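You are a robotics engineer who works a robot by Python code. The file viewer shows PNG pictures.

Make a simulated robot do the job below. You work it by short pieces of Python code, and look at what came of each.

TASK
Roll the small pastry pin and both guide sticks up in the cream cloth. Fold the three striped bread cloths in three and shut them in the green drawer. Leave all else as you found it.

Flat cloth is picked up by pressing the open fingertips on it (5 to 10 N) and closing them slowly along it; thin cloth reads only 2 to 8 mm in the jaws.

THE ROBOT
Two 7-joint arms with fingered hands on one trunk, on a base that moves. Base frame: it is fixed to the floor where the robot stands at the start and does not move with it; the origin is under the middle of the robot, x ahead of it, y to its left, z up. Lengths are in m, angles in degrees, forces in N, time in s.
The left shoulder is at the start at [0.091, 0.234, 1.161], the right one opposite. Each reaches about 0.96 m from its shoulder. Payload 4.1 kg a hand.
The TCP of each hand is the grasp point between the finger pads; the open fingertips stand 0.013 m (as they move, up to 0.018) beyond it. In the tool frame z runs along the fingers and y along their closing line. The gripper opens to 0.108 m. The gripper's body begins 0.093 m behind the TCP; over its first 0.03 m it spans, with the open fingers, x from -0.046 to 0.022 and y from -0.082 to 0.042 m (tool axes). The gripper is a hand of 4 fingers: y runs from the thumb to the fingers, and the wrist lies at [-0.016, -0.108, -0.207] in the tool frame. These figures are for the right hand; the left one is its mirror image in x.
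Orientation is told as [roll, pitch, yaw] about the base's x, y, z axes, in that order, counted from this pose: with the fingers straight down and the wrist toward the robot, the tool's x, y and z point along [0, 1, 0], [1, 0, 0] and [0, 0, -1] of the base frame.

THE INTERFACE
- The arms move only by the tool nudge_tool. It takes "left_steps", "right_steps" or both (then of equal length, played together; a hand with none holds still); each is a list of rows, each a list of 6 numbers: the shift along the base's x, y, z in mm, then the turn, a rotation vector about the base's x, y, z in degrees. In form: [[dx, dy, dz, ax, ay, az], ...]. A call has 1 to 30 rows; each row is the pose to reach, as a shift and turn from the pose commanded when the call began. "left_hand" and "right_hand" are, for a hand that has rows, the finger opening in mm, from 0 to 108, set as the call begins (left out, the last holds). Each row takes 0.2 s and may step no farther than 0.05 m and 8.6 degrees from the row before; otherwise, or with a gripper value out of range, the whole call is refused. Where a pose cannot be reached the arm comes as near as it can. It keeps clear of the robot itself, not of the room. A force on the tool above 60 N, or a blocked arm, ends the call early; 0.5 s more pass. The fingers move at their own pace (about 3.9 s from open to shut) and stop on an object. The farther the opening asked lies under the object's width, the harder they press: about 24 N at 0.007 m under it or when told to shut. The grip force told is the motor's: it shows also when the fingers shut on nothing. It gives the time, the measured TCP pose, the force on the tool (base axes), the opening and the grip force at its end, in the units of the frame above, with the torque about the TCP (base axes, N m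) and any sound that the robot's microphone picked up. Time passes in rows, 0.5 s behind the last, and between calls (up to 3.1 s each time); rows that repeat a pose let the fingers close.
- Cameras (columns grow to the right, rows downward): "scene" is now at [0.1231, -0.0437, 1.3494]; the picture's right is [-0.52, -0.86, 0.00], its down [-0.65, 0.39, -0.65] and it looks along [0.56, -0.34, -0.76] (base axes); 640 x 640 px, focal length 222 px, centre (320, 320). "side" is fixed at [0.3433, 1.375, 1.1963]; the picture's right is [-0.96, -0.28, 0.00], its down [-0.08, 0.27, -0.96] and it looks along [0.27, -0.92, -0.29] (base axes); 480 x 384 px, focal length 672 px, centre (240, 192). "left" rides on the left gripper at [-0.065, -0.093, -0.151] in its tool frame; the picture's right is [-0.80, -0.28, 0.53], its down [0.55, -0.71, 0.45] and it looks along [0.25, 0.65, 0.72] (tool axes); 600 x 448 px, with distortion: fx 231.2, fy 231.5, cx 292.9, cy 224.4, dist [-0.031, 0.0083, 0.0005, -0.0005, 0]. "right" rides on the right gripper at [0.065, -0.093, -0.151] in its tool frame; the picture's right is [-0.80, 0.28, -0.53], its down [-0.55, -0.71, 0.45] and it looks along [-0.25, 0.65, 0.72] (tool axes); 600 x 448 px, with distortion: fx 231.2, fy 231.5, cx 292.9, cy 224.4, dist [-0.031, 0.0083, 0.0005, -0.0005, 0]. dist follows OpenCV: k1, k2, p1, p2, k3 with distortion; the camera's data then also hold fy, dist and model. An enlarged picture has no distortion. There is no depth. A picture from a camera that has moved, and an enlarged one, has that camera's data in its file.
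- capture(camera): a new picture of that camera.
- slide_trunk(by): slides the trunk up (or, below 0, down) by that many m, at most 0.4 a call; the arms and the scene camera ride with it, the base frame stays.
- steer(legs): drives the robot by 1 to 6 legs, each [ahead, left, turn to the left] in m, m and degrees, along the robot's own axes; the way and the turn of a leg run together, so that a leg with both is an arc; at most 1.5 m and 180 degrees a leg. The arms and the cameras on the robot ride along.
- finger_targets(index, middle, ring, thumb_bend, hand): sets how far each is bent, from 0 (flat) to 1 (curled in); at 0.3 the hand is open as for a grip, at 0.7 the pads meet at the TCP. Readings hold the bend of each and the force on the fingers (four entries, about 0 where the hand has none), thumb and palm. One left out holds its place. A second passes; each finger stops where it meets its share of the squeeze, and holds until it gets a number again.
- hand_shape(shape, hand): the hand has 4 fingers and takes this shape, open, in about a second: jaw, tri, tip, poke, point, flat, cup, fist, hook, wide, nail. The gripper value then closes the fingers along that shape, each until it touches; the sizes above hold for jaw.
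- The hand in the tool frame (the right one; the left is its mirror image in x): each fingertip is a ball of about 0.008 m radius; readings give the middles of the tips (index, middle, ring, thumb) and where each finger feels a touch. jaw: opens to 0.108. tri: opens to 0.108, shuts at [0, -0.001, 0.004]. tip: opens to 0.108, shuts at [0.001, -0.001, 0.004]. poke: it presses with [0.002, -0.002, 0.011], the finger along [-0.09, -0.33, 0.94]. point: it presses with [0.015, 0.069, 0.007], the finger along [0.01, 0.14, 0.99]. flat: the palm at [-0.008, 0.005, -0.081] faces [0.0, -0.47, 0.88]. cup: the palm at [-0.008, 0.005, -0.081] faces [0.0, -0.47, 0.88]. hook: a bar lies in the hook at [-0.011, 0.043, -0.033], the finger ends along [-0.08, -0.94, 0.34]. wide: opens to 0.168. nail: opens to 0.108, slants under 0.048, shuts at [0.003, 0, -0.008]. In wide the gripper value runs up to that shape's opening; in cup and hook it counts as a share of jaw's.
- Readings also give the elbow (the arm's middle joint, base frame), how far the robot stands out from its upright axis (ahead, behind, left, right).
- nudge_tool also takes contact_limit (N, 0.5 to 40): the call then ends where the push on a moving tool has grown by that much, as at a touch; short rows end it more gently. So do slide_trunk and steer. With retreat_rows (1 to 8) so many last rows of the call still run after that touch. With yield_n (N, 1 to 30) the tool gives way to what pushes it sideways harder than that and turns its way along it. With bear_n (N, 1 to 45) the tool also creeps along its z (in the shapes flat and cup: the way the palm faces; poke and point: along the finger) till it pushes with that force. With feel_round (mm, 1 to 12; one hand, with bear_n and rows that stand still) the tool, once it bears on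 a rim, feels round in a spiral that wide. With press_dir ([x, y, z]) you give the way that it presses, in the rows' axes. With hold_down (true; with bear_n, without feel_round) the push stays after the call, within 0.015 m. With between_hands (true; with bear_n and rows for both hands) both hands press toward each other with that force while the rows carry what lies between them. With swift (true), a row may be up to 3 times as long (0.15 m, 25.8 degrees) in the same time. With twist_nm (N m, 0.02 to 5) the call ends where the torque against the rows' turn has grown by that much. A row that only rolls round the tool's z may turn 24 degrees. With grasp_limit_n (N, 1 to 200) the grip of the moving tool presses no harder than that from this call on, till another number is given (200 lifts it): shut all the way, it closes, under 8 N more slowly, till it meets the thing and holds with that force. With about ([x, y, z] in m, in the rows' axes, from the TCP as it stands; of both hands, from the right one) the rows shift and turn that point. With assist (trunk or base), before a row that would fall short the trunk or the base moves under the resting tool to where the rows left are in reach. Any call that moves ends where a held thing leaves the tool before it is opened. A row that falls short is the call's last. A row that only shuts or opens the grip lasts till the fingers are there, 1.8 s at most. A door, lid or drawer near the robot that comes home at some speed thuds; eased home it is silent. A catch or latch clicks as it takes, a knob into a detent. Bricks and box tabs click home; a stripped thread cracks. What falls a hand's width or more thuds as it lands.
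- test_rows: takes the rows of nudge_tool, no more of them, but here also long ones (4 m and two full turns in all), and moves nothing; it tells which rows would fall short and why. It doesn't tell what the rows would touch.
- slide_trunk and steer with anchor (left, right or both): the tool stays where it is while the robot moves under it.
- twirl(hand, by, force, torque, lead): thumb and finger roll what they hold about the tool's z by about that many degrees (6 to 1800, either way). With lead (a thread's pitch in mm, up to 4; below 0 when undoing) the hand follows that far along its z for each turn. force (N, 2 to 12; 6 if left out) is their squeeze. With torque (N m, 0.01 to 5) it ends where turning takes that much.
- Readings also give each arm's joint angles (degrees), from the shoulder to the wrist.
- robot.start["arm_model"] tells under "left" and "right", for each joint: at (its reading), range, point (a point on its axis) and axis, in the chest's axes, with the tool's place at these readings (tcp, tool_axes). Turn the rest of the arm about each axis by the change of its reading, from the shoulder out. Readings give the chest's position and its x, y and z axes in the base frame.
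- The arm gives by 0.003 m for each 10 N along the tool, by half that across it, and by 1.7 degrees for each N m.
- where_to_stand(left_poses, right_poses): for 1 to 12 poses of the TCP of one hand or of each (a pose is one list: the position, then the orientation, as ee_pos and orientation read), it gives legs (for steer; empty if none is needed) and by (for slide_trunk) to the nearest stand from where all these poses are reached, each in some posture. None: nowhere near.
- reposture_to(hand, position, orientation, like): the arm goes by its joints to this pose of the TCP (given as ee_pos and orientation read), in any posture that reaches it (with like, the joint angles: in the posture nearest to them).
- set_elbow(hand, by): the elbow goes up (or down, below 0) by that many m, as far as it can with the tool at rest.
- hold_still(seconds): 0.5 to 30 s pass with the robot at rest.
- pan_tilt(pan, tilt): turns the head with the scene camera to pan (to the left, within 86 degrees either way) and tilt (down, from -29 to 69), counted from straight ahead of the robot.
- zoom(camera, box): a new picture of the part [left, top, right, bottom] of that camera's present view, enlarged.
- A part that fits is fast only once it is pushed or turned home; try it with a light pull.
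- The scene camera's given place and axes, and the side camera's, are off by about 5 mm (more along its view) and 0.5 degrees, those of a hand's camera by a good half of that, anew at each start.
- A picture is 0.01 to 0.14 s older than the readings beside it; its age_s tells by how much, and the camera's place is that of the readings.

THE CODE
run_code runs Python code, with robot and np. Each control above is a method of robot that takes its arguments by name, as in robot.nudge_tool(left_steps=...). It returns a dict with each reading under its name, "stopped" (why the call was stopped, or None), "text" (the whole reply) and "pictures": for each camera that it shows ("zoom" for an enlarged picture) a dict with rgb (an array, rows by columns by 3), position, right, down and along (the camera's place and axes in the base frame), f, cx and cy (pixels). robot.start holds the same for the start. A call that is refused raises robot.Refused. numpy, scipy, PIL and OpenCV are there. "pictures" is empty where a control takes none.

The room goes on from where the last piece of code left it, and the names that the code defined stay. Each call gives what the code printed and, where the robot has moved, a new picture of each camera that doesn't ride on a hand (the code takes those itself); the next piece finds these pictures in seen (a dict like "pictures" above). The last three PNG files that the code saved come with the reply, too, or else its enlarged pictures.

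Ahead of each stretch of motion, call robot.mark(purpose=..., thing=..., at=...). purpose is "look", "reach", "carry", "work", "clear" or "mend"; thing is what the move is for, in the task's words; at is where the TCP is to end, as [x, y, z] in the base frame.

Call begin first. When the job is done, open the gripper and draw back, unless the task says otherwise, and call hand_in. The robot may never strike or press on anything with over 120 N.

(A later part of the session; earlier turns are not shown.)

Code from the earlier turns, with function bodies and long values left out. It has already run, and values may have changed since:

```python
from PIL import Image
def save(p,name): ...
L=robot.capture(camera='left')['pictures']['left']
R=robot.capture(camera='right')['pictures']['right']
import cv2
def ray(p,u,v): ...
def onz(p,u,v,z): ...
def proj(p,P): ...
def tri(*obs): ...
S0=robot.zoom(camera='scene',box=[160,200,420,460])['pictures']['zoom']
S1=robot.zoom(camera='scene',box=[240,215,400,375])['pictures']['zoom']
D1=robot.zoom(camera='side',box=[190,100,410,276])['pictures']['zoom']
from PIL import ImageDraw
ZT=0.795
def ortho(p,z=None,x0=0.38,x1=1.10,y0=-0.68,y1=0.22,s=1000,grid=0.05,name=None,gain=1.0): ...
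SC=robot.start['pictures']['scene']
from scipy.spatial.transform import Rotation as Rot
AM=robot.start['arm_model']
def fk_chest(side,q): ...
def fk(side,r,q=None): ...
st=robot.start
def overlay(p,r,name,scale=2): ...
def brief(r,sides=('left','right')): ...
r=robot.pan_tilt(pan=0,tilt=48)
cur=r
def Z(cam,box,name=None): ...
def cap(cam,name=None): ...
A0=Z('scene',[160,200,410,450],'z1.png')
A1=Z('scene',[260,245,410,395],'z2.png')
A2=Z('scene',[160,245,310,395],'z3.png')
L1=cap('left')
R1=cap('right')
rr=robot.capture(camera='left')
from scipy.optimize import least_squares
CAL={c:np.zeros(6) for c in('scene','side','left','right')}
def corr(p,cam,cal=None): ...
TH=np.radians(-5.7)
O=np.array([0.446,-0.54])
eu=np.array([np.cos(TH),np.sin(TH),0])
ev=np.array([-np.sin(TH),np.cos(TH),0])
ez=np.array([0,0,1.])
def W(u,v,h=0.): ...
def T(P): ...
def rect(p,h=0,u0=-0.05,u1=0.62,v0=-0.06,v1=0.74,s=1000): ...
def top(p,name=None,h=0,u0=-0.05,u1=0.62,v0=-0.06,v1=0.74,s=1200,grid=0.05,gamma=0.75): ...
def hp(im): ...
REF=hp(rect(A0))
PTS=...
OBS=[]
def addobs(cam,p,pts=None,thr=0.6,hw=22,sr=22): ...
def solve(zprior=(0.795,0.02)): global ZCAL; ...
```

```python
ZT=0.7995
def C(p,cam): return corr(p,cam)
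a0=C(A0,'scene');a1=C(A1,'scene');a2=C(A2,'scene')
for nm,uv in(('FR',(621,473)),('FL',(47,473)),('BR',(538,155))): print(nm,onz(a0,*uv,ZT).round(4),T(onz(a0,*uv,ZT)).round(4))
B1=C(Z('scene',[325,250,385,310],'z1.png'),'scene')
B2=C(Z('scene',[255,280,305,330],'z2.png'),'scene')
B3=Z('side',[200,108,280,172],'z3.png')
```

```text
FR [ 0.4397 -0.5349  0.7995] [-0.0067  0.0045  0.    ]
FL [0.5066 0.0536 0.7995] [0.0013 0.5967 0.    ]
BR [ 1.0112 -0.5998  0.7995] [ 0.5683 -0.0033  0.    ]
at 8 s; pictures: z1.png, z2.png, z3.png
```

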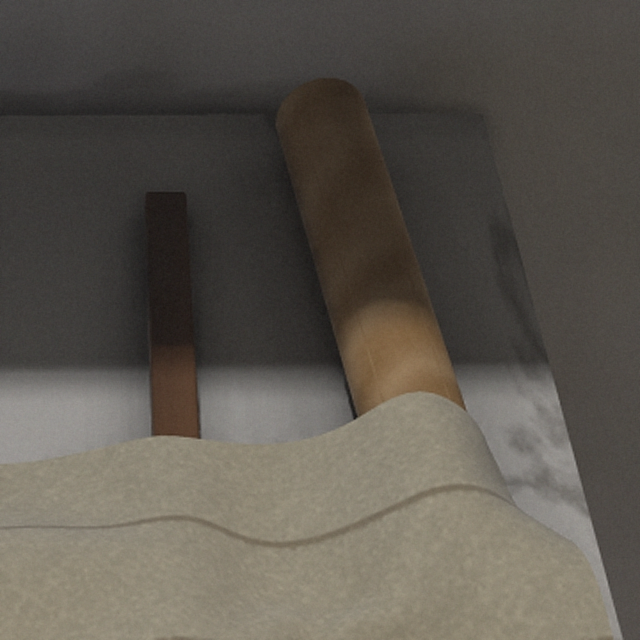

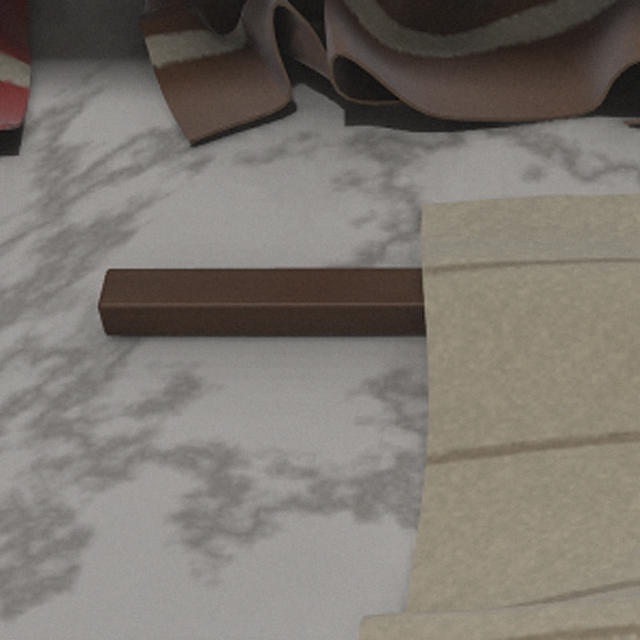

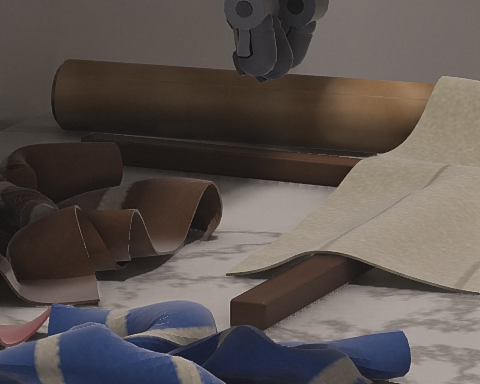

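```python
def TP(p,u,v,h=0): return T(onz(p,u,v,ZT+h)).round(4)
for h in(0.012,0.014,0.016):
    print(h,'stick1 bottom front',TP(B2,106,336),TP(B2,424,336),'top front',TP(B2,100,304,h),'top back',TP(B2,107,270,h),TP(B2,422,268,h))
    print('   stick2',TP(B1,147,193,h),TP(B1,185,193,h),TP(B1,155,435,h),TP(B1,200,435,h))
for h in(0.018,0.02):
    print('pin',TP(B1,277,125,h),TP(B1,372,120,h),TP(B1,357,400,h),TP(B1,462,395,h),'end top',TP(B1,325,79,2*h))
print('cream corners',TP(a1,119,218,0.004),TP(a1,559,553,0.002),TP(a1,70,506,0.045),TP(a1,515,248,0))
print('stack',TP(a1,105,569),TP(a1,348,569))
print('stack top',T(tri((a1,70,506),(D1,364,107))[0]),T(tri((a1,99,355),(D1,262,96))[0]))
print('bump',TP(a1,395,292,0.015),TP(a1,460,270,0.03))
top(a1,'o1.png',u0=-0.02,u1=0.6,v0=-0.04,v1=0.45,s=1500)
```

```text
0.012 stick1 bottom front [0.2927 0.4183 0.    ] [0.2914 0.3307 0.    ] top front [0.293  0.4177 0.012 ] top back [0.3064 0.4179 0.012 ] [0.3058 0.3312 0.012 ]
   stick2 [0.4981 0.139  0.012 ] [0.4979 0.1244 0.012 ] [0.3571 0.1458 0.012 ] [0.3568 0.1303 0.012 ]
0.014 stick1 bottom front [0.2927 0.4183 0.    ] [0.2914 0.3307 0.    ] top front [0.2909 0.4169 0.014 ] top back [0.3043 0.4172 0.014 ] [0.3037 0.3308 0.014 ]
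   stick2 [0.4953 0.1393 0.014 ] [0.495  0.1247 0.014 ] [0.3548 0.1461 0.014 ] [0.3545 0.1306 0.014 ]
0.016 stick1 bottom front [0.2927 0.4183 0.    ] [0.2914 0.3307 0.    ] top front [0.2888 0.4162 0.016 ] top back [0.3021 0.4164 0.016 ] [0.3016 0.3304 0.016 ]
   stick2 [0.4925 0.1396 0.016 ] [0.4922 0.1251 0.016 ] [0.3524 0.1464 0.016 ] [0.3522 0.131  0.016 ]
pin [0.5339 0.0858 0.018 ] [0.5366 0.048  0.018 ] [0.3673 0.0755 0.018 ] [0.3694 0.0388 0.018 ] end top [0.5377 0.0685 0.036 ]
pin [0.5309 0.0863 0.02  ] [0.5336 0.0487 0.02  ] [0.365 0.076 0.02 ] [0.367  0.0395 0.02  ] end top [0.5315 0.0697 0.04  ]
cream corners [0.34   0.3352 0.004 ] [0.0219 0.029  0.002 ] [0.0349 0.3347 0.045 ] [0.302  0.0023 0.    ]
stack [0.0159 0.3171 0.    ] [0.0138 0.1637 0.    ]
stack top [0.03699793 0.33613663 0.0367    ] [0.15514741 0.32943809 0.0386    ]
bump [0.239 0.111 0.015] [0.2474 0.0614 0.03  ]
at 8 s; pictures: o1.png
```

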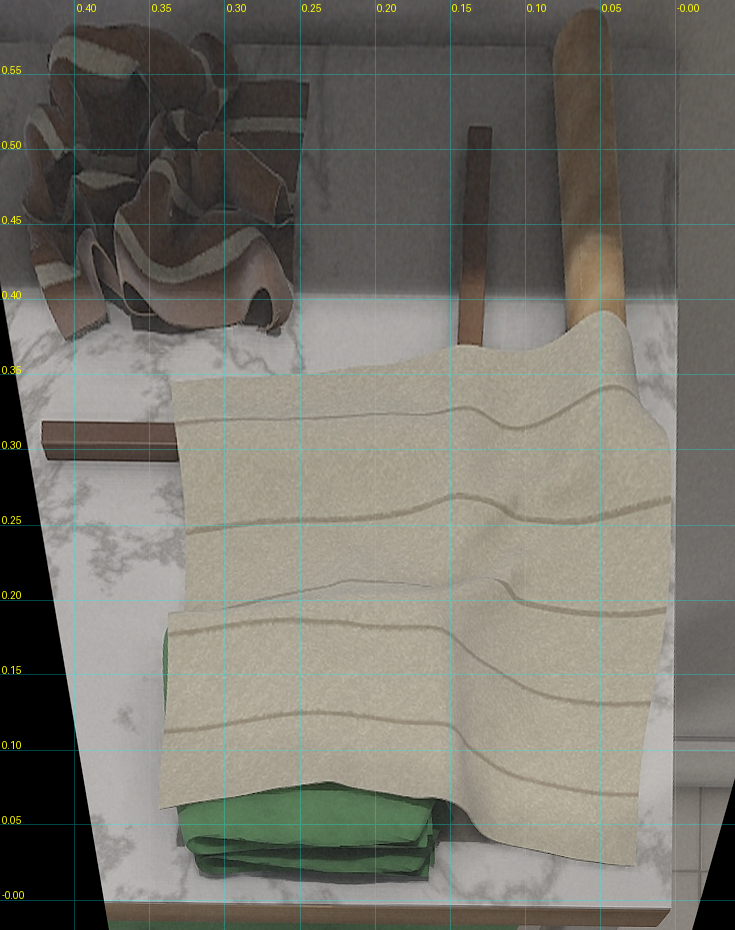

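```python
from scipy.spatial.transform import Slerp
from scipy.interpolate import PchipInterpolator
R0=np.array([[0,1,0],[1,0,0],[0,0,-1.]]).T
RT=Rot.from_euler('z',TH)
def ori2R(o): return Rot.from_euler('xyz',o,degrees=True)
def OR(yaw=0,pitch=0,roll=0):
    # table frame: roll about u, then pitch about v (+: fingers point back to the robot), then yaw
    return RT*Rot.from_euler('xyz',[roll,pitch,yaw],degrees=True)
def pose(side): return np.array(cur[side+'_ee_pos'],float),ori2R(cur[side+'_orientation'])
def tpose(side):
    p,o=pose(side);e=(RT.inv()*o).as_euler('xyz',degrees=True);return T(p).round(4),e[::-1].round(1)
def mkpath(side,wps,vel=0.03,avel=6.0,n=None,start=None):
    p0,o0=pose(side) if start is None else start
    Ps=[p0];Os=[o0]
    for w in wps:
        Ps.append(W(*w[:3]));Os.append(Os[-1] if len(w)==3 else (w[3] if isinstance(w[3],Rot) else OR(*w[3:])))
    Ps=np.array(Ps)
    seg=[max(np.linalg.norm(Ps[i+1]-Ps[i])/vel,np.degrees((Os[i+1]*Os[i].inv()).magnitude())/avel,1e-3) for i in range(len(wps))]
    s=np.r_[0,np.cumsum(seg)]
    rv=np.array([(o*o0.inv()).as_rotvec() for o in Os])
    f=PchipInterpolator(s,np.c_[Ps-p0,rv]) if len(s)>2 else (lambda t:np.outer(t/s[-1],np.r_[Ps[1]-p0,rv[1]]))
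    return f,s[-1]
def ease(n):
    w=np.minimum(1,np.minimum((np.arange(n)+1)/2.,(n-np.arange(n))/2.5));return np.cumsum(w)/w.sum()
def rows_for(paths,vel=0.03,avel=6.0,n=None,hold=0):
    fs={s:mkpath(s,w,vel,avel) for s,w in paths.items() if w is not None}
    N=n or max(2,int(np.ceil(max(l for f,l in fs.values())+1.2)))
    while True:
        out={};ok=True
        for s,(f,l) in fs.items():
            X=f(ease(N)*l);Xp=np.vstack([np.zeros(6),X])
            dp=np.linalg.norm(np.diff(Xp[:,:3],axis=0),axis=1).max()
            rr=Rot.from_rotvec(Xp[:,3:]);da=np.degrees((rr[1:]*rr[:-1].inv()).magnitude()).max()
            if dp>0.049 or da>8.4: ok=False
            rows=np.c_[X[:,:3]*1000,np.degrees(X[:,3:])].round(2).tolist();out[s+'_steps']=rows+[rows[-1]]*hold
        if ok: return out
        N+=1
def state(sides=('left','right')):
    print('t',cur['time'],'stopped:',cur['stopped'])
    for s in sides:
        p,e=tpose(s);F=np.array(cur[s+'_wrist_force'])
        print(' ',s,'uvh',p,'ypr',e,'F',np.round([F@eu,F@ev,F[2]],1),'w',cur[s+'_gripper_width'],'gf',cur[s+'_gripper_force'],'ff',cur[s+'_finger forces'])
        print('    q',cur[s+'_joint angles'],'elbow',T(cur[s+'_elbow']).round(3))
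def go(left=None,right=None,vel=0.03,avel=6.0,n=None,hold=0,test=False,quiet=False,**kw):
    global cur
    rows=rows_for({'left':left,'right':right},vel,avel,n,hold)
    if test:
        r=robot.test_rows(**rows);print(len(list(rows.values())[0]),'rows:',r['text']);return r
    cur=robot.nudge_tool(**rows,**kw)
    if not quiet: state([s for s,w in(('left',left),('right',right)) if w is not None])
    extra=[l for l in cur['text'].split('\n') if not l.startswith(('left_','right_','time','trunk','robot x','stands','chest','head'))]
    if extra: print('  >>',extra)
    return cur
def mark(purpose,thing,uvh): robot.mark(purpose=purpose,thing=thing,at=W(*uvh[:3]).round(4).tolist())
state()
r=go(left=[(0.27,0.44,0.13,0,0,0),(0.299,0.385,0.05)],right=[(0.2,0.0,0.16,50,0,0),(0.40,0.136,0.06,87,0,0)],test=True);print(r.keys())
sc=C(seen['scene'],'scene')
print('shelf RF',T(tri((sc,418,149),(C(SC,'scene'),358,123),(C(R,'right'),497,22))[0]))
print('bracket tip',T(tri((sc,380,178),(C(R,'right'),411,69))[0]),'top',T(tri((sc,398,160),(C(R,'right'),474,36))[0]))
```

```text
t 7.7 stopped: None
  left uvh [0.1776 0.5404 0.1428] ypr [ 5.8 -0.2 -0. ] F [-0.5 -1.  -0.1] w 0.1075 gf 0.1 ff [0.0, 0.0, 0.0, 0.0, 0.0, 0.1]
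    q [52.8, 82.3, -58.9, 134.7, 47.6, -72.1, 78.9] elbow [-0.153  0.81   0.358]
  right uvh [ 0.0195 -0.2694  0.2362] ypr [0.2 0.3 0. ] F [-1.   0.3 -0.8] w 0.1079 gf 0.0 ff [0.0, 0.1, 0.0, 0.0, 0.0, 0.0]
    q [23.1, 140.2, -55.4, 122.9, -36.0, 16.2, 156.5] elbow [-0.377 -0.283  0.618]
22 rows: right hand would fall short: row 13, 14, 15, 16, 17, 18, 19, 20, 21, 22 (row 13: joint 1, 2 at its end (1 is at the shoulder); short by 0.02 m and 3.0 degrees; another posture of the arm reaches the last pose; with assist the robot looks for a place from which the rows are in reach)
left fingertips at the last pose, as now bent (base frame): [[0.841, -0.201, 0.846], [0.842, -0.182, 0.846], [0.845, -0.164, 0.85], [0.721, -0.173, 0.848]]
right fingertips at the last pose, as now bent (base frame): [[0.857, -0.382, 0.856], [0.875, -0.384, 0.856], [0.893, -0.387, 0.86], [0.854, -0.505, 0.858]]
dict_keys(['stopped', 'text', 'right hand would fall short', 'left fingertips at the last pose, as now bent (base frame)', 'right fingertips at the last pose, as now bent (base frame)', 'pictures'])
shelf RF [0.32758714 0.00536239 0.4365    ]
bracket tip [0.57353211 0.01413294 0.3138    ] top [0.37535092 0.01615966 0.4112    ]
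at 8 s; pictures: scene, side
```

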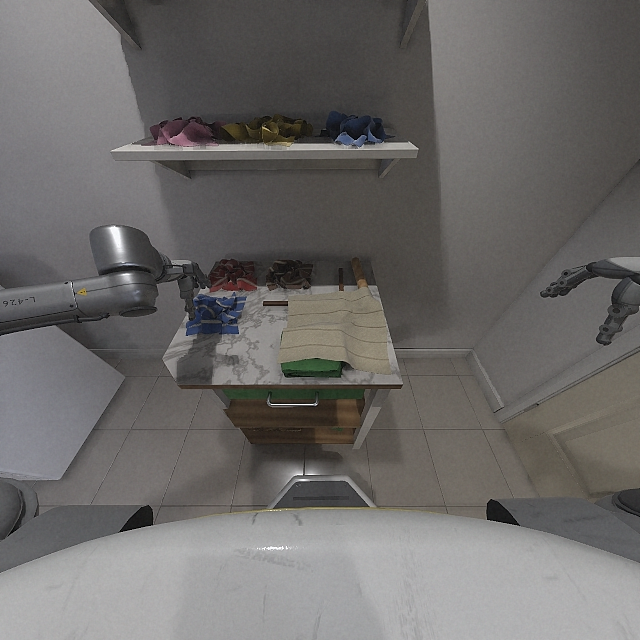

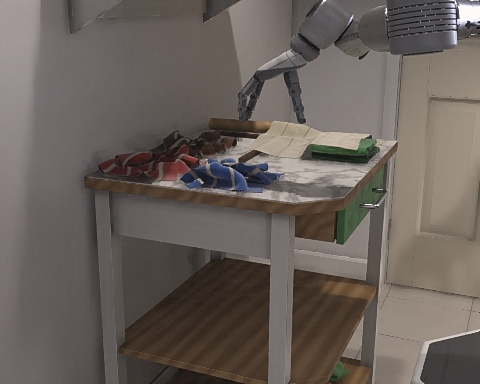

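```python
def ik(side,P,o,q0,wq=0.002,chest=None):
    rg=np.array(AM[side]['range']);Rt=o.as_matrix()@R0;r_=cur if chest is None else chest
    q0=np.clip(np.array(q0,float),rg[:,0]+.1,rg[:,1]-.1)
    def res(q):
        _,_,t,Rm=fk(side,r_,q)
        return np.r_[(t-P)*100,Rot.from_matrix(Rm@Rt.T).as_rotvec()*20,(q-q0)*wq]
    s=least_squares(res,q0,bounds=(rg[:,0],rg[:,1]),max_nfev=60)
    return s.x,np.linalg.norm(s.fun[:6])
def margin(side,q):
    rg=np.array(AM[side]['range']);return np.minimum(q-rg[:,0],rg[:,1]-q)
def sols(side,uvh,ypr,n=40,chest=None,show=True):
    rg=np.array(AM[side]['range']);rs=np.random.RandomState(0);out=[]
    for i in range(n):
        q,e=ik(side,W(*uvh),OR(*ypr),rs.uniform(rg[:,0],rg[:,1]),wq=1e-4,chest=chest)
        if e<0.1 and all(np.abs(q-o).max()>18 for o in out): out.append(q)
    out.sort(key=lambda q:-margin(side,q).min())
    if show:
        for q in out[:10]: print('  ',q.round(0),'margin',margin(side,q).min().round(0),'elbow',T(fk(side,cur if chest is None else chest,q)[0][3]).round(2))
    return out
for side,uvh,ypr in(('right',(0.40,0.136,0.01),(87,0,0)),('right',(0.22,0.17,0.01),(0,0,0)),('right',(0.33,0.04,0.01),(0,-25,0)),('right',(0.18,0.04,0.03),(0,35,0)),('left',(0.30,0.385,0.01),(0,0,0))):
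    print(side,uvh,ypr);sols(side,uvh,ypr,n=50)
```

```text
right (0.4, 0.136, 0.01) (87, 0, 0)
right (0.22, 0.17, 0.01) (0, 0, 0)
   [  83.   41.  -90.   99. -132.   67.  -91.] margin 32.0 elbow [ 0.05 -0.14  0.36]
   [ 102.   34. -115.   98. -124.   51.  -74.] margin 32.0 elbow [ 0.06 -0.07  0.46]
   [ 63.  40. -80. 114.  30. -82.  93.] margin 30.0 elbow [ 0.02 -0.17  0.24]
   [ 48.  32. -62. 112.  22. -91.  77.] margin 24.0 elbow [-0.02 -0.15  0.14]
   [  59.   37.  -58.  101. -144.   83. -111.] margin 20.0 elbow [ 0.01 -0.17  0.22]
   [ 28.   0. -28. 105.  -7. -98.  35.] margin 17.0 elbow [-0.12  0.02  0.02]
   [ 110.   30. -140.  114.   31.  -44.  144.] margin 7.0 elbow [ 0.05 -0.03  0.5 ]
   [  41.   24.  -32.  104. -161.   95. -134.] margin 3.0 elbow [-0.04 -0.12  0.1 ]
   [ 24. -20.   8. 111. 160.  93. 172.] margin 0.0 elbow [-0.17  0.12  0.02]
   [ 25. -23.  -8. 101. -27. -91.   9.] margin 0.0 elbow [-0.17  0.15  0.04]
right (0.33, 0.04, 0.01) (0, -25, 0)
   [ 39.  43. -59. 101.  -5. -60.  79.] margin 43.0 elbow [-0.08 -0.23  0.14]
   [  71.   53. -106.  102.   -3.  -58.  119.] margin 41.0 elbow [-0.   -0.24  0.31]
   [ 23.  15. -23.  99. -10. -61.  36.] margin 38.0 elbow [-0.14 -0.09  0.02]
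   [  88.   48. -130.  102.   -4.  -56.  140.] margin 17.0 elbow [ 0.03 -0.19  0.39]
   [ 23.  -8.  -0.  98. -14. -59.   6.] margin 15.0 elbow [-0.16  0.05  0.01]
   [ 28. -23.  18.  98. -16. -56. -14.] margin 0.0 elbow [-0.15  0.14  0.04]
   [ 107.  -23.  142.   99.  -10.  -50. -105.] margin 0.0 elbow [-0.01  0.23  0.37]
right (0.18, 0.04, 0.03) (0, 35, 0)
   [  86.   53. -100.   84.  -81.   63. -135.] margin 37.0 elbow [ 0.02 -0.21  0.4 ]
   [ 62.  52. -65. 107.  75. -88.  66.] margin 27.0 elbow [-0.01 -0.24  0.28]
   [  60.   49.  -56.   84. -106.   90. -137.] margin 25.0 elbow [-0.01 -0.23  0.26]
   [ 108.   43. -141.   86.  -48.   38. -149.] margin 6.0 elbow [ 0.03 -0.13  0.5 ]
   [  45.   34.  -23.   86. -131.  111. -148.] margin 4.0 elbow [-0.03 -0.18  0.15]
   [114. -21. 144. 107.  93.  62. 117.] margin 2.0 elbow [-0.02  0.24  0.41]
   [  43.   32.  -32.  105.   54. -115.   53.] margin 0.0 elbow [-0.04 -0.17  0.13]
   [ 118.   32. -147.  104.  130.  -25.   50.] margin 0.0 elbow [ 0.03 -0.04  0.55]
   [110. -23. 138.  83. -95. -67. -38.] margin 0.0 elbow [-0.01  0.24  0.38]
left (0.3, 0.385, 0.01) (0, 0, 0)
   [  81.   50.  -92.   87. -124.   51. -109.] margin 40.0 elbow [0.03 0.65 0.37]
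   [ 63.  50. -79. 104.  36. -65.  82.] margin 40.0 elbow [-0.    0.68  0.27]
   [  85.   51. -110.  105.   38.  -50.  102.] margin 37.0 elbow [0.02 0.65 0.38]
   [  68.   50.  -70.   88. -131.   62. -119.] margin 33.0 elbow [0.01 0.67 0.3 ]
   [  97.   45. -117.   86. -117.   38.  -96.] margin 30.0 elbow [0.04 0.6  0.44]
   [ 39.  29. -38. 101.  20. -85.  50.] margin 30.0 elbow [-0.06  0.6   0.1 ]
   [ 34.  12. -20.  97.   7. -90.  30.] margin 25.0 elbow [-0.08  0.51  0.05]
   [  51.   42.  -43.   89. -142.   74. -133.] margin 22.0 elbow [-0.02  0.66  0.2 ]
   [ 33.  -5.  -2.  94.  -9. -90.  11.] margin 18.0 elbow [-0.1   0.41  0.04]
   [  40.   30.  -21.   91. -155.   84. -150.] margin 9.0 elbow [-0.05  0.61  0.11]
at 8 s; pictures: none, as the robot has not moved
```

```python
def moved(du=0,dv=0,dz=0):
    c=dict(cur);c['chest position']=(np.array(cur['chest position'])+du*eu+dv*ev+dz*ez).tolist();return c
print(T(cur['chest position']))
ch=moved(0.06)
for side,uvh,ypr in(('right',(0.40,0.136,0.01),(87,0,0)),('right',(0.41,0.06,0.02),(93,0,0)),('right',(0.42,0.136,0.08),(60,0,0)),('right',(0.22,0.17,0.01),(0,0,0)),('right',(0.03,0.04,0.01),(0,0,0))):
    print(side,uvh,ypr);sols(side,uvh,ypr,n=50,chest=ch)
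```

```text
[-0.39585432  0.2224839   0.3454    ]
right (0.4, 0.136, 0.01) (87, 0, 0)
   [ 65.  31. -52.  64.  95. -69. -52.] margin 46.0 elbow [ 0.1  -0.12  0.24]
   [ 78.  36. -80.  63. 122. -54. -58.] margin 42.0 elbow [ 0.12 -0.12  0.32]
   [ 76.  33. -93.  42. -37.  58.  96.] margin 40.0 elbow [ 0.12 -0.11  0.3 ]
   [ 66.  29. -57.  38. -72.  70. 102.] margin 36.0 elbow [ 0.1  -0.1   0.24]
   [  84.   33. -116.   47.  -13.   51.   87.] margin 31.0 elbow [ 0.12 -0.1   0.34]
   [ 57.  20. -27.  63.  73. -84. -54.] margin 31.0 elbow [ 0.08 -0.07  0.18]
   [  93.   -8.  123.   38.  -63.  -85. -107.] margin 15.0 elbow [0.11 0.12 0.33]
   [  57.    1.    9.   58.   38. -101.  -67.] margin 14.0 elbow [0.07 0.03 0.16]
   [  71.  -12.   56.   49.   -7. -102.  -90.] margin 11.0 elbow [0.09 0.12 0.22]
   [ 85. -14. 114.  62. 127.  96.  55.] margin 9.0 elbow [0.09 0.14 0.28]
right (0.41, 0.06, 0.02) (93, 0, 0)
   [ 71.  36. -63.  55. 113. -71. -70.] margin 44.0 elbow [ 0.11 -0.14  0.29]
   [ 63.  31. -40.  56.  92. -83. -67.] margin 32.0 elbow [ 0.1  -0.12  0.23]
   [  77.   35. -101.   34.  -27.   68.   81.] margin 32.0 elbow [ 0.11 -0.12  0.3 ]
   [ 69.  32. -64.  28. -62.  78.  87.] margin 26.0 elbow [ 0.11 -0.11  0.26]
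   [ 59.  22. -19.  55.  73. -94. -68.] margin 21.0 elbow [ 0.09 -0.08  0.2 ]
   [  85.   35. -127.   40.    0.   63.   73.] margin 20.0 elbow [ 0.12 -0.11  0.34]
   [  90.    4.  129.   27.  -73.  -89. -111.] margin 18.0 elbow [0.13 0.05 0.33]
   [ 86.  -3. 118.  54. 118.  98.  48.] margin 17.0 elbow [0.12 0.08 0.29]
   [  77.   -2.   71.   36.  -18. -103. -102.] margin 12.0 elbow [0.12 0.06 0.27]
   [  60.   10.    7.   51.   46. -104.  -77.] margin 11.0 elbow [ 0.09 -0.02  0.19]
right (0.42, 0.136, 0.08) (60, 0, 0)
   [ 72.  41. -66.  80.  88. -53. -11.] margin 62.0 elbow [ 0.1  -0.16  0.3 ]
   [ 90.  43. -96.  79. 112. -34. -16.] margin 51.0 elbow [ 0.11 -0.14  0.4 ]
   [ 63.  34. -47.  79.  75. -66. -13.] margin 49.0 elbow [ 0.09 -0.14  0.24]
   [ 56.  24. -28.  78.  62. -79. -19.] margin 36.0 elbow [ 0.08 -0.1   0.18]
   [ 79.  41. -86.  56. -58.  46. 136.] margin 36.0 elbow [ 0.11 -0.15  0.34]
   [ 72.  39. -67.  55. -75.  54. 140.] margin 32.0 elbow [ 0.1  -0.15  0.3 ]
   [ 54.   7.  -4.  74.  40. -94. -32.] margin 21.0 elbow [ 0.07 -0.01  0.15]
   [  99.   39. -132.   67.    3.   28.  105.] margin 15.0 elbow [ 0.12 -0.11  0.44]
   [ 96. -17. 106.  57. -48. -85. -85.] margin 6.0 elbow [0.08 0.18 0.34]
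   [ 104.   36. -141.   71.   23.   26.   92.] margin 6.0 elbow [ 0.12 -0.09  0.46]
right (0.22, 0.17, 0.01) (0, 0, 0)
   [  98.   37. -109.  110. -130.   62.  -68.] margin 34.0 elbow [ 0.12 -0.09  0.44]
   [  64.   41.  -68.  112. -142.   86.  -98.] margin 22.0 elbow [ 0.08 -0.18  0.26]
   [ 58.  40. -79. 124.  25. -91.  96.] margin 20.0 elbow [ 0.06 -0.18  0.21]
   [  92.   41. -118.  125.   32.  -68.  127.] margin 19.0 elbow [ 0.11 -0.13  0.4 ]
   [  21.   -2.  -31.  115.  -13. -103.   32.] margin 12.0 elbow [-0.11  0.03 -0.  ]
   [  29.   15.  -44.  119.    2. -104.   54.] margin 11.0 elbow [-0.05 -0.07  0.03]
   [ 109.   31. -139.  124.   28.  -53.  148.] margin 8.0 elbow [ 0.11 -0.05  0.49]
   [  38.   26.  -35.  115. -161.  101. -129.] margin 3.0 elbow [-0.   -0.14  0.09]
   [ 16. -21. -18. 112. -28. -96.  12.] margin 2.0 elbow [-0.15  0.14  0.01]
   [ 15. -21.   1. 121. 159.  97. 172.] margin 0.0 elbow [-0.15  0.12  0.01]
right (0.03, 0.04, 0.01) (0, 0, 0)
at 8 s; pictures: none, as the robot has not moved
```

```python
def jpath(side,q1,chest=None,n=11):
    ch=cur if chest is None else chest;q0=np.array(cur[side+'_joint angles'])
    for t in np.linspace(0,1,n):
        P,A,tc,Rm=fk(side,ch,q0+(q1-q0)*t);print('   %.1f'%t,'tcp',T(tc).round(2),'wrist',T(P[5]).round(2),'elbow',T(P[3]).round(2),'z',np.round([Rm[:,2]@eu,Rm[:,2]@ev,Rm[2,2]],2))
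ch=moved(0.055)
qa,e=ik('right',W(0.36,0.12,0.10),OR(80),[70,38,-64,75,90,-60,-35],chest=ch);print(qa.round(),e);jpath('right',qa,ch)
qb,e=ik('right',W(0.36,0.12,0.10),OR(80),[79,38,-90,50,-45,52,110],chest=ch);print(qb.round(),e);jpath('right',qb,ch)
```

```text
[ 69.  45. -59.  86.  99. -63. -32.] 0.00019767691761873106
   0.0 tcp [ 0.07 -0.27  0.24] wrist [-0.04 -0.28  0.45] elbow [-0.32 -0.28  0.62] z [-0. -0. -1.]
   0.1 tcp [ 0.15 -0.27  0.26] wrist [-0.   -0.3   0.44] elbow [-0.31 -0.32  0.57] z [ 0.23  0.04 -0.97]
   0.2 tcp [ 0.21 -0.28  0.28] wrist [ 0.04 -0.32  0.42] elbow [-0.28 -0.36  0.52] z [ 0.4   0.04 -0.91]
   0.3 tcp [ 0.27 -0.29  0.28] wrist [ 0.08 -0.32  0.41] elbow [-0.25 -0.38  0.48] z [ 0.51  0.01 -0.86]
   0.4 tcp [ 0.32 -0.3   0.27] wrist [ 0.12 -0.32  0.39] elbow [-0.21 -0.39  0.43] z [ 0.53 -0.04 -0.85]
   0.5 tcp [ 0.37 -0.29  0.24] wrist [ 0.17 -0.3   0.37] elbow [-0.16 -0.38  0.39] z [ 0.49 -0.07 -0.87]
   0.6 tcp [ 0.4  -0.25  0.2 ] wrist [ 0.22 -0.27  0.35] elbow [-0.11 -0.37  0.36] z [ 0.39 -0.08 -0.92]
   0.7 tcp [ 0.42 -0.18  0.15] wrist [ 0.27 -0.22  0.33] elbow [-0.06 -0.34  0.33] z [ 0.27 -0.07 -0.96]
   0.8 tcp [ 0.42 -0.09  0.12] wrist [ 0.31 -0.16  0.32] elbow [-0.   -0.3   0.31] z [ 0.15 -0.06 -0.99]
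   0.9 tcp [0.4  0.01 0.1 ] wrist [ 0.34 -0.08  0.31] elbow [ 0.04 -0.25  0.3 ] z [ 0.06 -0.04 -1.  ]
   1.0 tcp [0.36 0.12 0.1 ] wrist [0.36 0.01 0.31] elbow [ 0.08 -0.19  0.3 ] z [-0.  0. -1.]
[ 81.  47. -90.  65. -46.  52. 115.] 0.0003986730394699371
   0.0 tcp [ 0.07 -0.27  0.24] wrist [-0.04 -0.28  0.45] elbow [-0.32 -0.28  0.62] z [-0. -0. -1.]
   0.1 tcp [ 0.1  -0.27  0.22] wrist [-0.01 -0.31  0.42] elbow [-0.31 -0.32  0.57] z [ 0.02  0.06 -1.  ]
   0.2 tcp [ 0.13 -0.27  0.2 ] wrist [ 0.02 -0.33  0.4 ] elbow [-0.29 -0.36  0.52] z [ 0.03  0.12 -0.99]
   0.3 tcp [ 0.16 -0.26  0.17] wrist [ 0.06 -0.34  0.37] elbow [-0.25 -0.38  0.48] z [ 0.03  0.17 -0.99]
   0.4 tcp [ 0.2  -0.23  0.15] wrist [ 0.1  -0.33  0.34] elbow [-0.21 -0.38  0.43] z [ 0.02  0.2  -0.98]
   0.5 tcp [ 0.24 -0.19  0.13] wrist [ 0.15 -0.3   0.31] elbow [-0.16 -0.38  0.4 ] z [-0.01  0.22 -0.98]
   0.6 tcp [ 0.27 -0.14  0.11] wrist [ 0.21 -0.26  0.3 ] elbow [-0.1  -0.36  0.37] z [-0.03  0.21 -0.98]
   0.7 tcp [ 0.3  -0.08  0.1 ] wrist [ 0.26 -0.21  0.29] elbow [-0.05 -0.33  0.36] z [-0.04  0.19 -0.98]
   0.8 tcp [ 0.33 -0.02  0.09] wrist [ 0.3  -0.15  0.29] elbow [ 0.01 -0.29  0.35] z [-0.05  0.14 -0.99]
   0.9 tcp [0.35 0.05 0.09] wrist [ 0.33 -0.07  0.29] elbow [ 0.05 -0.24  0.35] z [-0.04  0.08 -1.  ]
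   1.0 tcp [0.36 0.12 0.1 ] wrist [0.36 0.01 0.31] elbow [ 0.09 -0.18  0.36] z [-0.  0. -1.]
at 8 s; pictures: none, as the robot has not moved
```

```python
def ori_of(o): return o.as_euler('xyz',degrees=True).round(2).tolist()
mark('reach','guide stick',(0.40,0.136,0.05))
cur=robot.steer(legs=[[0.055,0,0]]);print(cur['stopped'],cur['robot x, y, heading'])
cur=robot.reposture_to(hand='right',position=W(0.36,0.12,0.10).tolist(),orientation=ori_of(OR(80)),like=qa.tolist());state(['right'])
mark('reach','guide sticks',(0.299,0.385,0.04))
go(left=[(0.28,0.43,0.11,0,0,0),(0.299,0.378,0.045)],right=[(0.405,0.136,0.045,87,0,0)],left_hand=42,right_hand=42,hold=2)
L2=cap('left','l.png');R2=cap('right','r.png');Z('scene',[230,215,430,415],'z1.png')
```

```text
None [0.1242, -0.2823, -5.7]
t 14.1 stopped: None
  right uvh [0.3597 0.1207 0.0994] ypr [80.2  0.   0. ] F [ 0.9 -2.   0.1] w 0.1079 gf 0.0 ff [0.1, 0.0, 0.0, 0.1, 0.0, 0.1]
    q [68.6, 45.4, -57.8, 87.5, 97.9, -63.4, -30.9] elbow [ 0.078 -0.196  0.3  ]
t 17.1 stopped: None
  left uvh [0.2978 0.3769 0.0464] ypr [-0.1  0.  -0.1] F [ 0.7 -0.  -0.1] w 0.0416 gf 0.0 ff [0.1, 0.0, 0.0, 0.0, 0.1, 0.0]
    q [57.2, 52.4, -69.2, 118.9, 33.9, -78.5, 81.6] elbow [0.028 0.696 0.251]
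  right uvh [0.4056 0.1346 0.0449] ypr [86.8  0.   0.3] F [-2.1 -2.  -0.6] w 0.0409 gf 0.0 ff [0.0, 0.0, 0.0, 0.0, 0.1, 0.1]
    q [70.4, 34.0, -58.2, 65.0, 102.4, -67.4, -50.7] elbow [ 0.104 -0.126  0.279]
  >> ["left joints allow a turn about the tool's z of: [240.0, -90.0]", "right joints allow a turn about the tool's z of: [190.0, -20.0]"]
at 17 s; pictures: scene, side, l.png, r.png, z1.png
```

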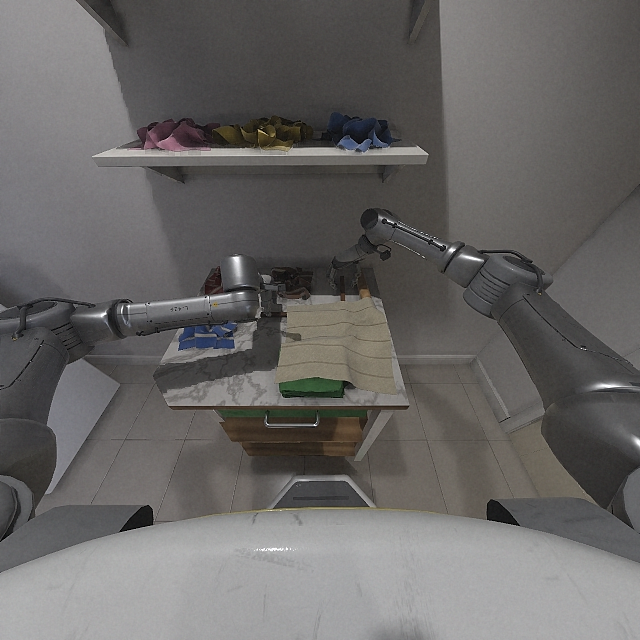

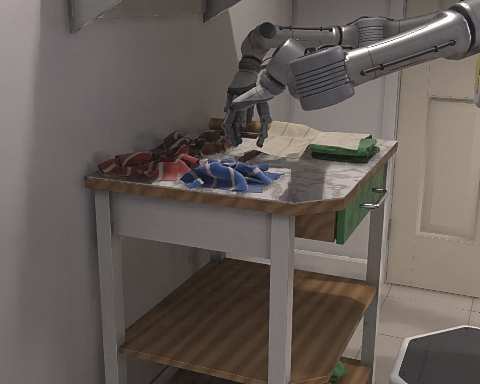

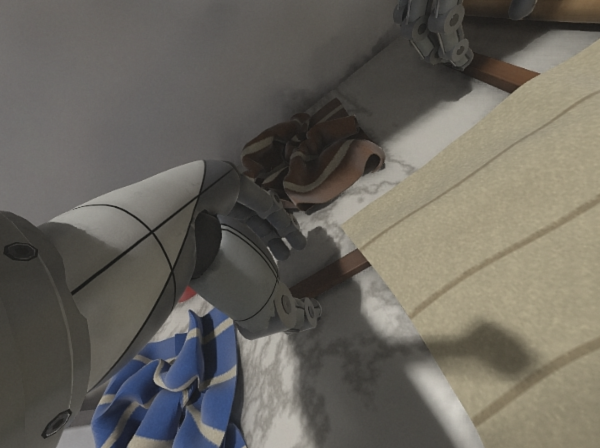

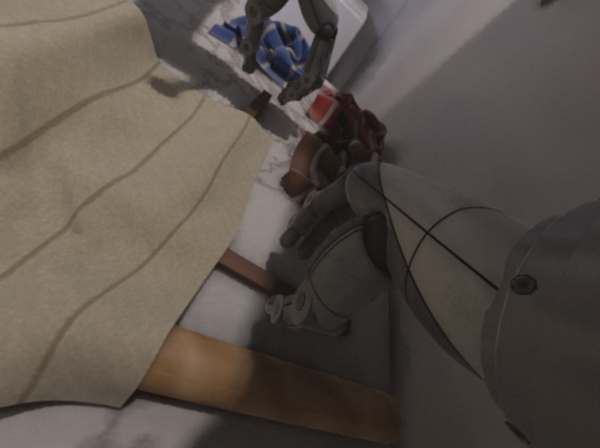

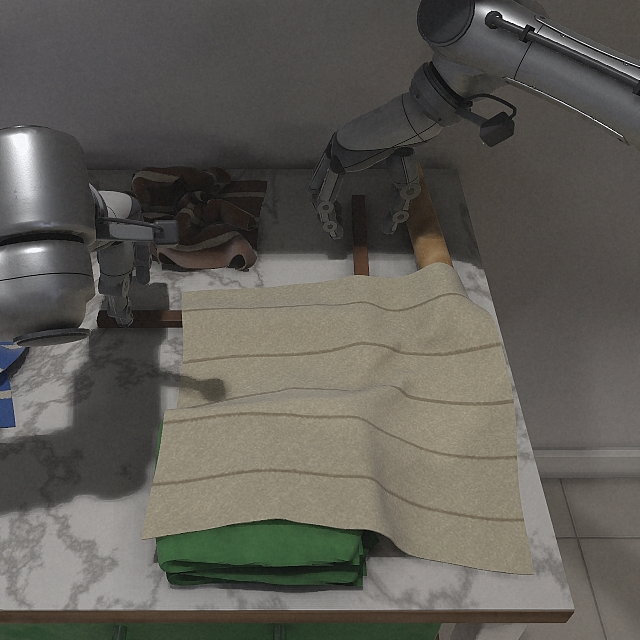

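```python
print(cur['left_fingertips'],cur['right_fingertips'])
def tips(side):
    p,o=pose(side);Rm=o.as_matrix()@R0
    return np.array([T(p+Rm@np.array(f)) for f in cur[side+'_fingertips']]).round(4)
print(tips('left'));print(tips('right'))
a=top(C(L2,'left'),h=0.013,u0=0.2,u1=0.45,v0=0.2,v1=0.45,s=2000,grid=0.02)
b=top(C(R2,'right'),h=0.013,u0=0.28,u1=0.53,v0=0.0,v1=0.25,s=2000,grid=0.02)
def side_by_side(ims,name):
    I=Image.new('RGB',(sum(i.size[0] for i in ims),max(i.size[1] for i in ims)));x=0
    for i in ims: I.paste(i,(x,0));x+=i.size[0]
    I.save(name)
side_by_side([a,b],'o1.png')
```

```text
[[-0.0086, 0.0267, 0.0051], [0.0099, 0.0284, 0.0044], [0.0278, 0.0289, -0.0001], [0.0018, -0.0291, 0.0023]] [[0.0091, 0.0288, 0.0045], [-0.0103, 0.0278, 0.0041], [-0.0275, 0.0287, 0.0], [-0.0023, -0.0296, 0.0031]]
[[0.3245 0.3683 0.0413]
 [0.3263 0.3868 0.042 ]
 [0.3268 0.4047 0.0465]
 [0.2687 0.3788 0.0441]]
[[0.3981 0.1638 0.0404]
 [0.4175 0.1617 0.0407]
 [0.4347 0.1617 0.0448]
 [0.4063 0.1049 0.0418]]
at 17 s; pictures: o1.png
```

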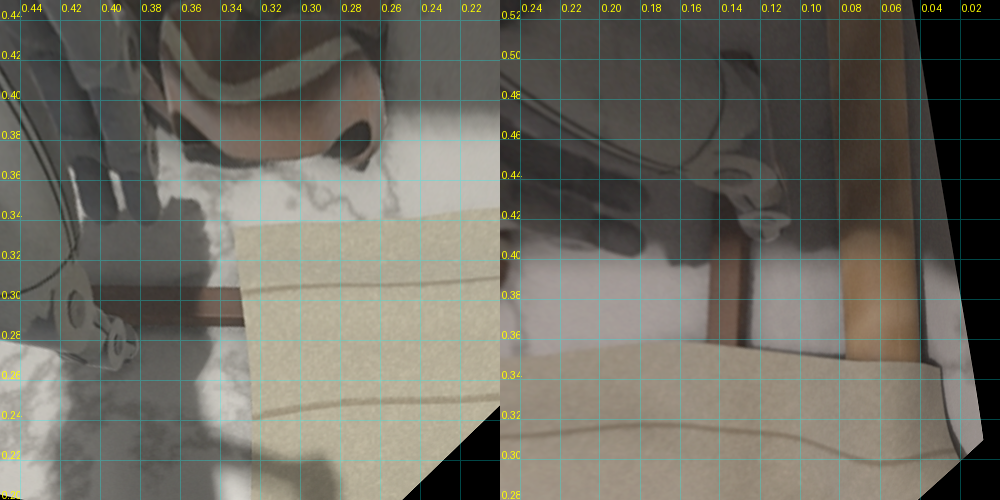

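```python
mark('reach','guide sticks',(0.299,0.364,0.014))
go(left=[(0.299,0.365,0.026),(0.299,0.364,0.010)],right=[(0.390,0.138,0.026,87.3,0,0),(0.389,0.138,0.010,87.3,0,0)],vel=0.005,contact_limit=5)
print(tips('left'));print(tips('right'))
```

```text
t 19.7 stopped: stopped in row 10 (right hand): the force on the tool changed by as much as was asked; the commanded pose now lies on the row's line, as far along as the tool got
  left uvh [0.2993 0.3647 0.0133] ypr [-0.1  0.1 -0.1] F [0.2 0.3 0.6] w 0.0416 gf 0.1 ff [0.1, 0.0, 0.1, 0.0, 0.4, 0.1]
    q [54.9, 49.1, -70.8, 115.6, 30.0, -77.2, 82.2] elbow [0.028 0.683 0.227]
  right uvh [0.389  0.1381 0.0144] ypr [87.4  0.  -0.2] F [ 0.4 -0.5  2.2] w 0.0422 gf 0.0 ff [0.0, 0.4, 0.0, 0.0, 0.0, 0.0]
    q [67.0, 34.7, -58.9, 69.4, 100.0, -64.6, -49.6] elbow [ 0.095 -0.137  0.259]
  >> ["left joints allow a turn about the tool's z of: [230.0, -100.0]", "right joints allow a turn about the tool's z of: [200.0, -30.0]", "stopped in row 10 (right hand): the force on the tool changed by as much as was asked; the commanded pose now lies on the row's line, as far along as the tool got"]
[[0.3269 0.3565 0.0099]
 [0.3277 0.3746 0.0088]
 [0.3282 0.3925 0.0133]
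 [0.2702 0.3666 0.011 ]]
[[0.3812 0.1673 0.0099]
 [0.3999 0.1672 0.0102]
 [0.4178 0.1655 0.0145]
 [0.39   0.1084 0.0113]]
at 20 s; pictures: scene, side
```

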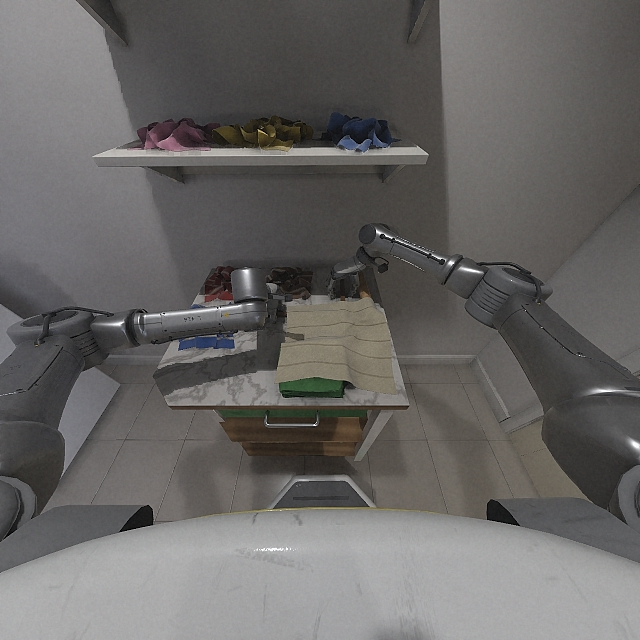

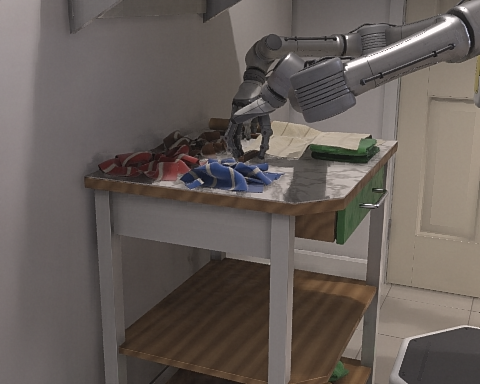

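```python
Z6=[0,0,0,0,0,0]
def still(sides,n=6,**kw):
    global cur
    cur=robot.nudge_tool(**{s+'_steps':[Z6]*n for s in sides},**kw);state(sides)
    extra=[l for l in cur['text'].split('\n') if not l.startswith(('left_','right_','time','trunk','robot x','stands','chest','head','left joints','right joints'))]
    if extra: print('  >>',extra)
    return cur
still(['left','right'],n=3,left_hand=0,right_hand=0,grasp_limit_n=16)
print(tips('left'));print(tips('right'))
cap('left','l.png');cap('right','r.png')
```

```text
t 22.2 stopped: None
  left uvh [0.2992 0.3648 0.0133] ypr [-0.2  0.  -0.1] F [0.2 0.4 0.5] w 0.0101 gf 16.7 ff [8.6, 4.4, 2.9, 0.0, 16.2, 0.0]
    q [54.9, 49.1, -70.8, 115.7, 30.0, -77.2, 82.2] elbow [0.028 0.683 0.227]
  right uvh [0.3889 0.1379 0.0144] ypr [87.4  0.  -0.1] F [-0.4  0.2  2.5] w 0.0099 gf 15.8 ff [8.9, 3.9, 2.7, 0.0, 16.1, 0.0]
    q [67.0, 34.7, -58.9, 69.3, 100.1, -64.6, -49.6] elbow [ 0.095 -0.137  0.259]
[[0.3105 0.3562 0.0092]
 [0.3102 0.3745 0.0096]
 [0.3091 0.3925 0.0134]
 [0.284  0.3646 0.0105]]
[[0.3811 0.1483 0.0101]
 [0.398  0.1478 0.0109]
 [0.4164 0.1473 0.0144]
 [0.3889 0.1205 0.0113]]
at 22 s; pictures: scene, side, l.png, r.png
```

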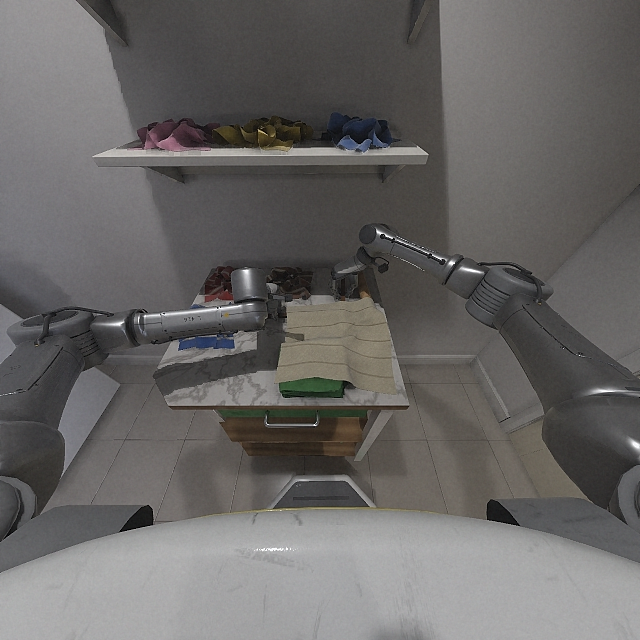

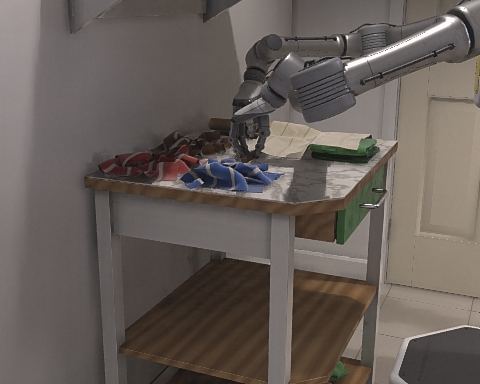

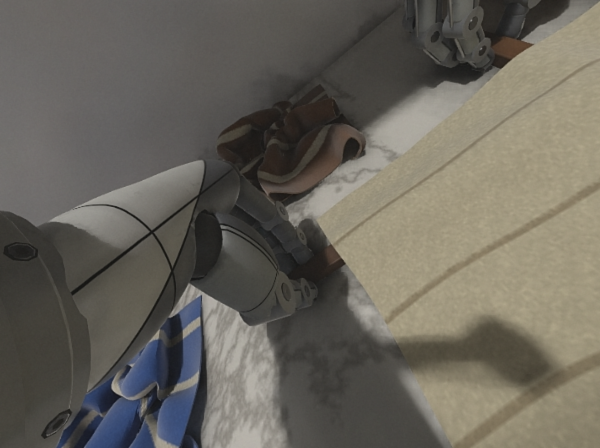

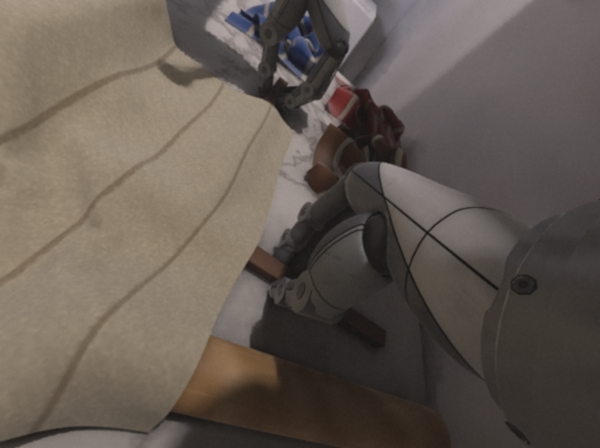

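```python
mark('carry','guide sticks',(0.36,0.42,0.09))
lp=[(0.312,0.395,0.020),(0.345,0.42,0.036),(0.368,0.425,0.065),(0.365,0.42,0.10)]
rp=[(0.405,0.137,0.030,87.3,0,-6),(0.435,0.136,0.062,87.3,0,-21),(0.462,0.135,0.098,87.3,0,-35),(0.468,0.135,0.125,84,0,-35)]
r=go(left=lp,right=rp,vel=0.015,avel=3.5,test=True)
if 'fall short' not in r['text']:
    go(left=lp,right=rp,vel=0.015,avel=3.5)
    L3=cap('left','l.png');R3=cap('right','r.png');A3=C(Z('scene',[230,215,430,415],'z1.png'),'scene')
```

```text
14 rows: every row is in reach
left fingertips at the last pose, as now bent (base frame): [[0.861, -0.169, 0.895], [0.863, -0.15, 0.895], [0.863, -0.133, 0.899], [0.835, -0.157, 0.896]]
right fingertips at the last pose, as now bent (base frame): [[0.922, -0.441, 0.916], [0.936, -0.444, 0.927], [0.949, -0.446, 0.94], [0.923, -0.468, 0.922]]
t 25.6 stopped: None
  left uvh [0.3651 0.4197 0.0999] ypr [-0.1  0.  -0.1] F [ 0.3 -1.  -1.4] w 0.0101 gf 15.4 ff [8.9, 3.8, 2.8, 0.1, 15.6, 0.0]
    q [62.9, 55.2, -65.1, 109.1, 44.5, -73.4, 71.0] elbow [0.036 0.701 0.292]
  right uvh [0.4683 0.1353 0.1245] ypr [ 84.    0.  -35.2] F [-1.3 -0.5 -3.4] w 0.0095 gf 16.2 ff [8.8, 4.2, 2.7, 0.1, 15.8, 0.0]
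    q [67.5, 42.3, -60.4, 87.9, 67.9, -44.9, -36.5] elbow [ 0.082 -0.181  0.282]
  >> ["left joints allow a turn about the tool's z of: [160.0, -120.0]", "right joints allow a turn about the tool's z of: [230.0, -160.0]"]
at 26 s; pictures: scene, side, l.png, r.png, z1.png
```

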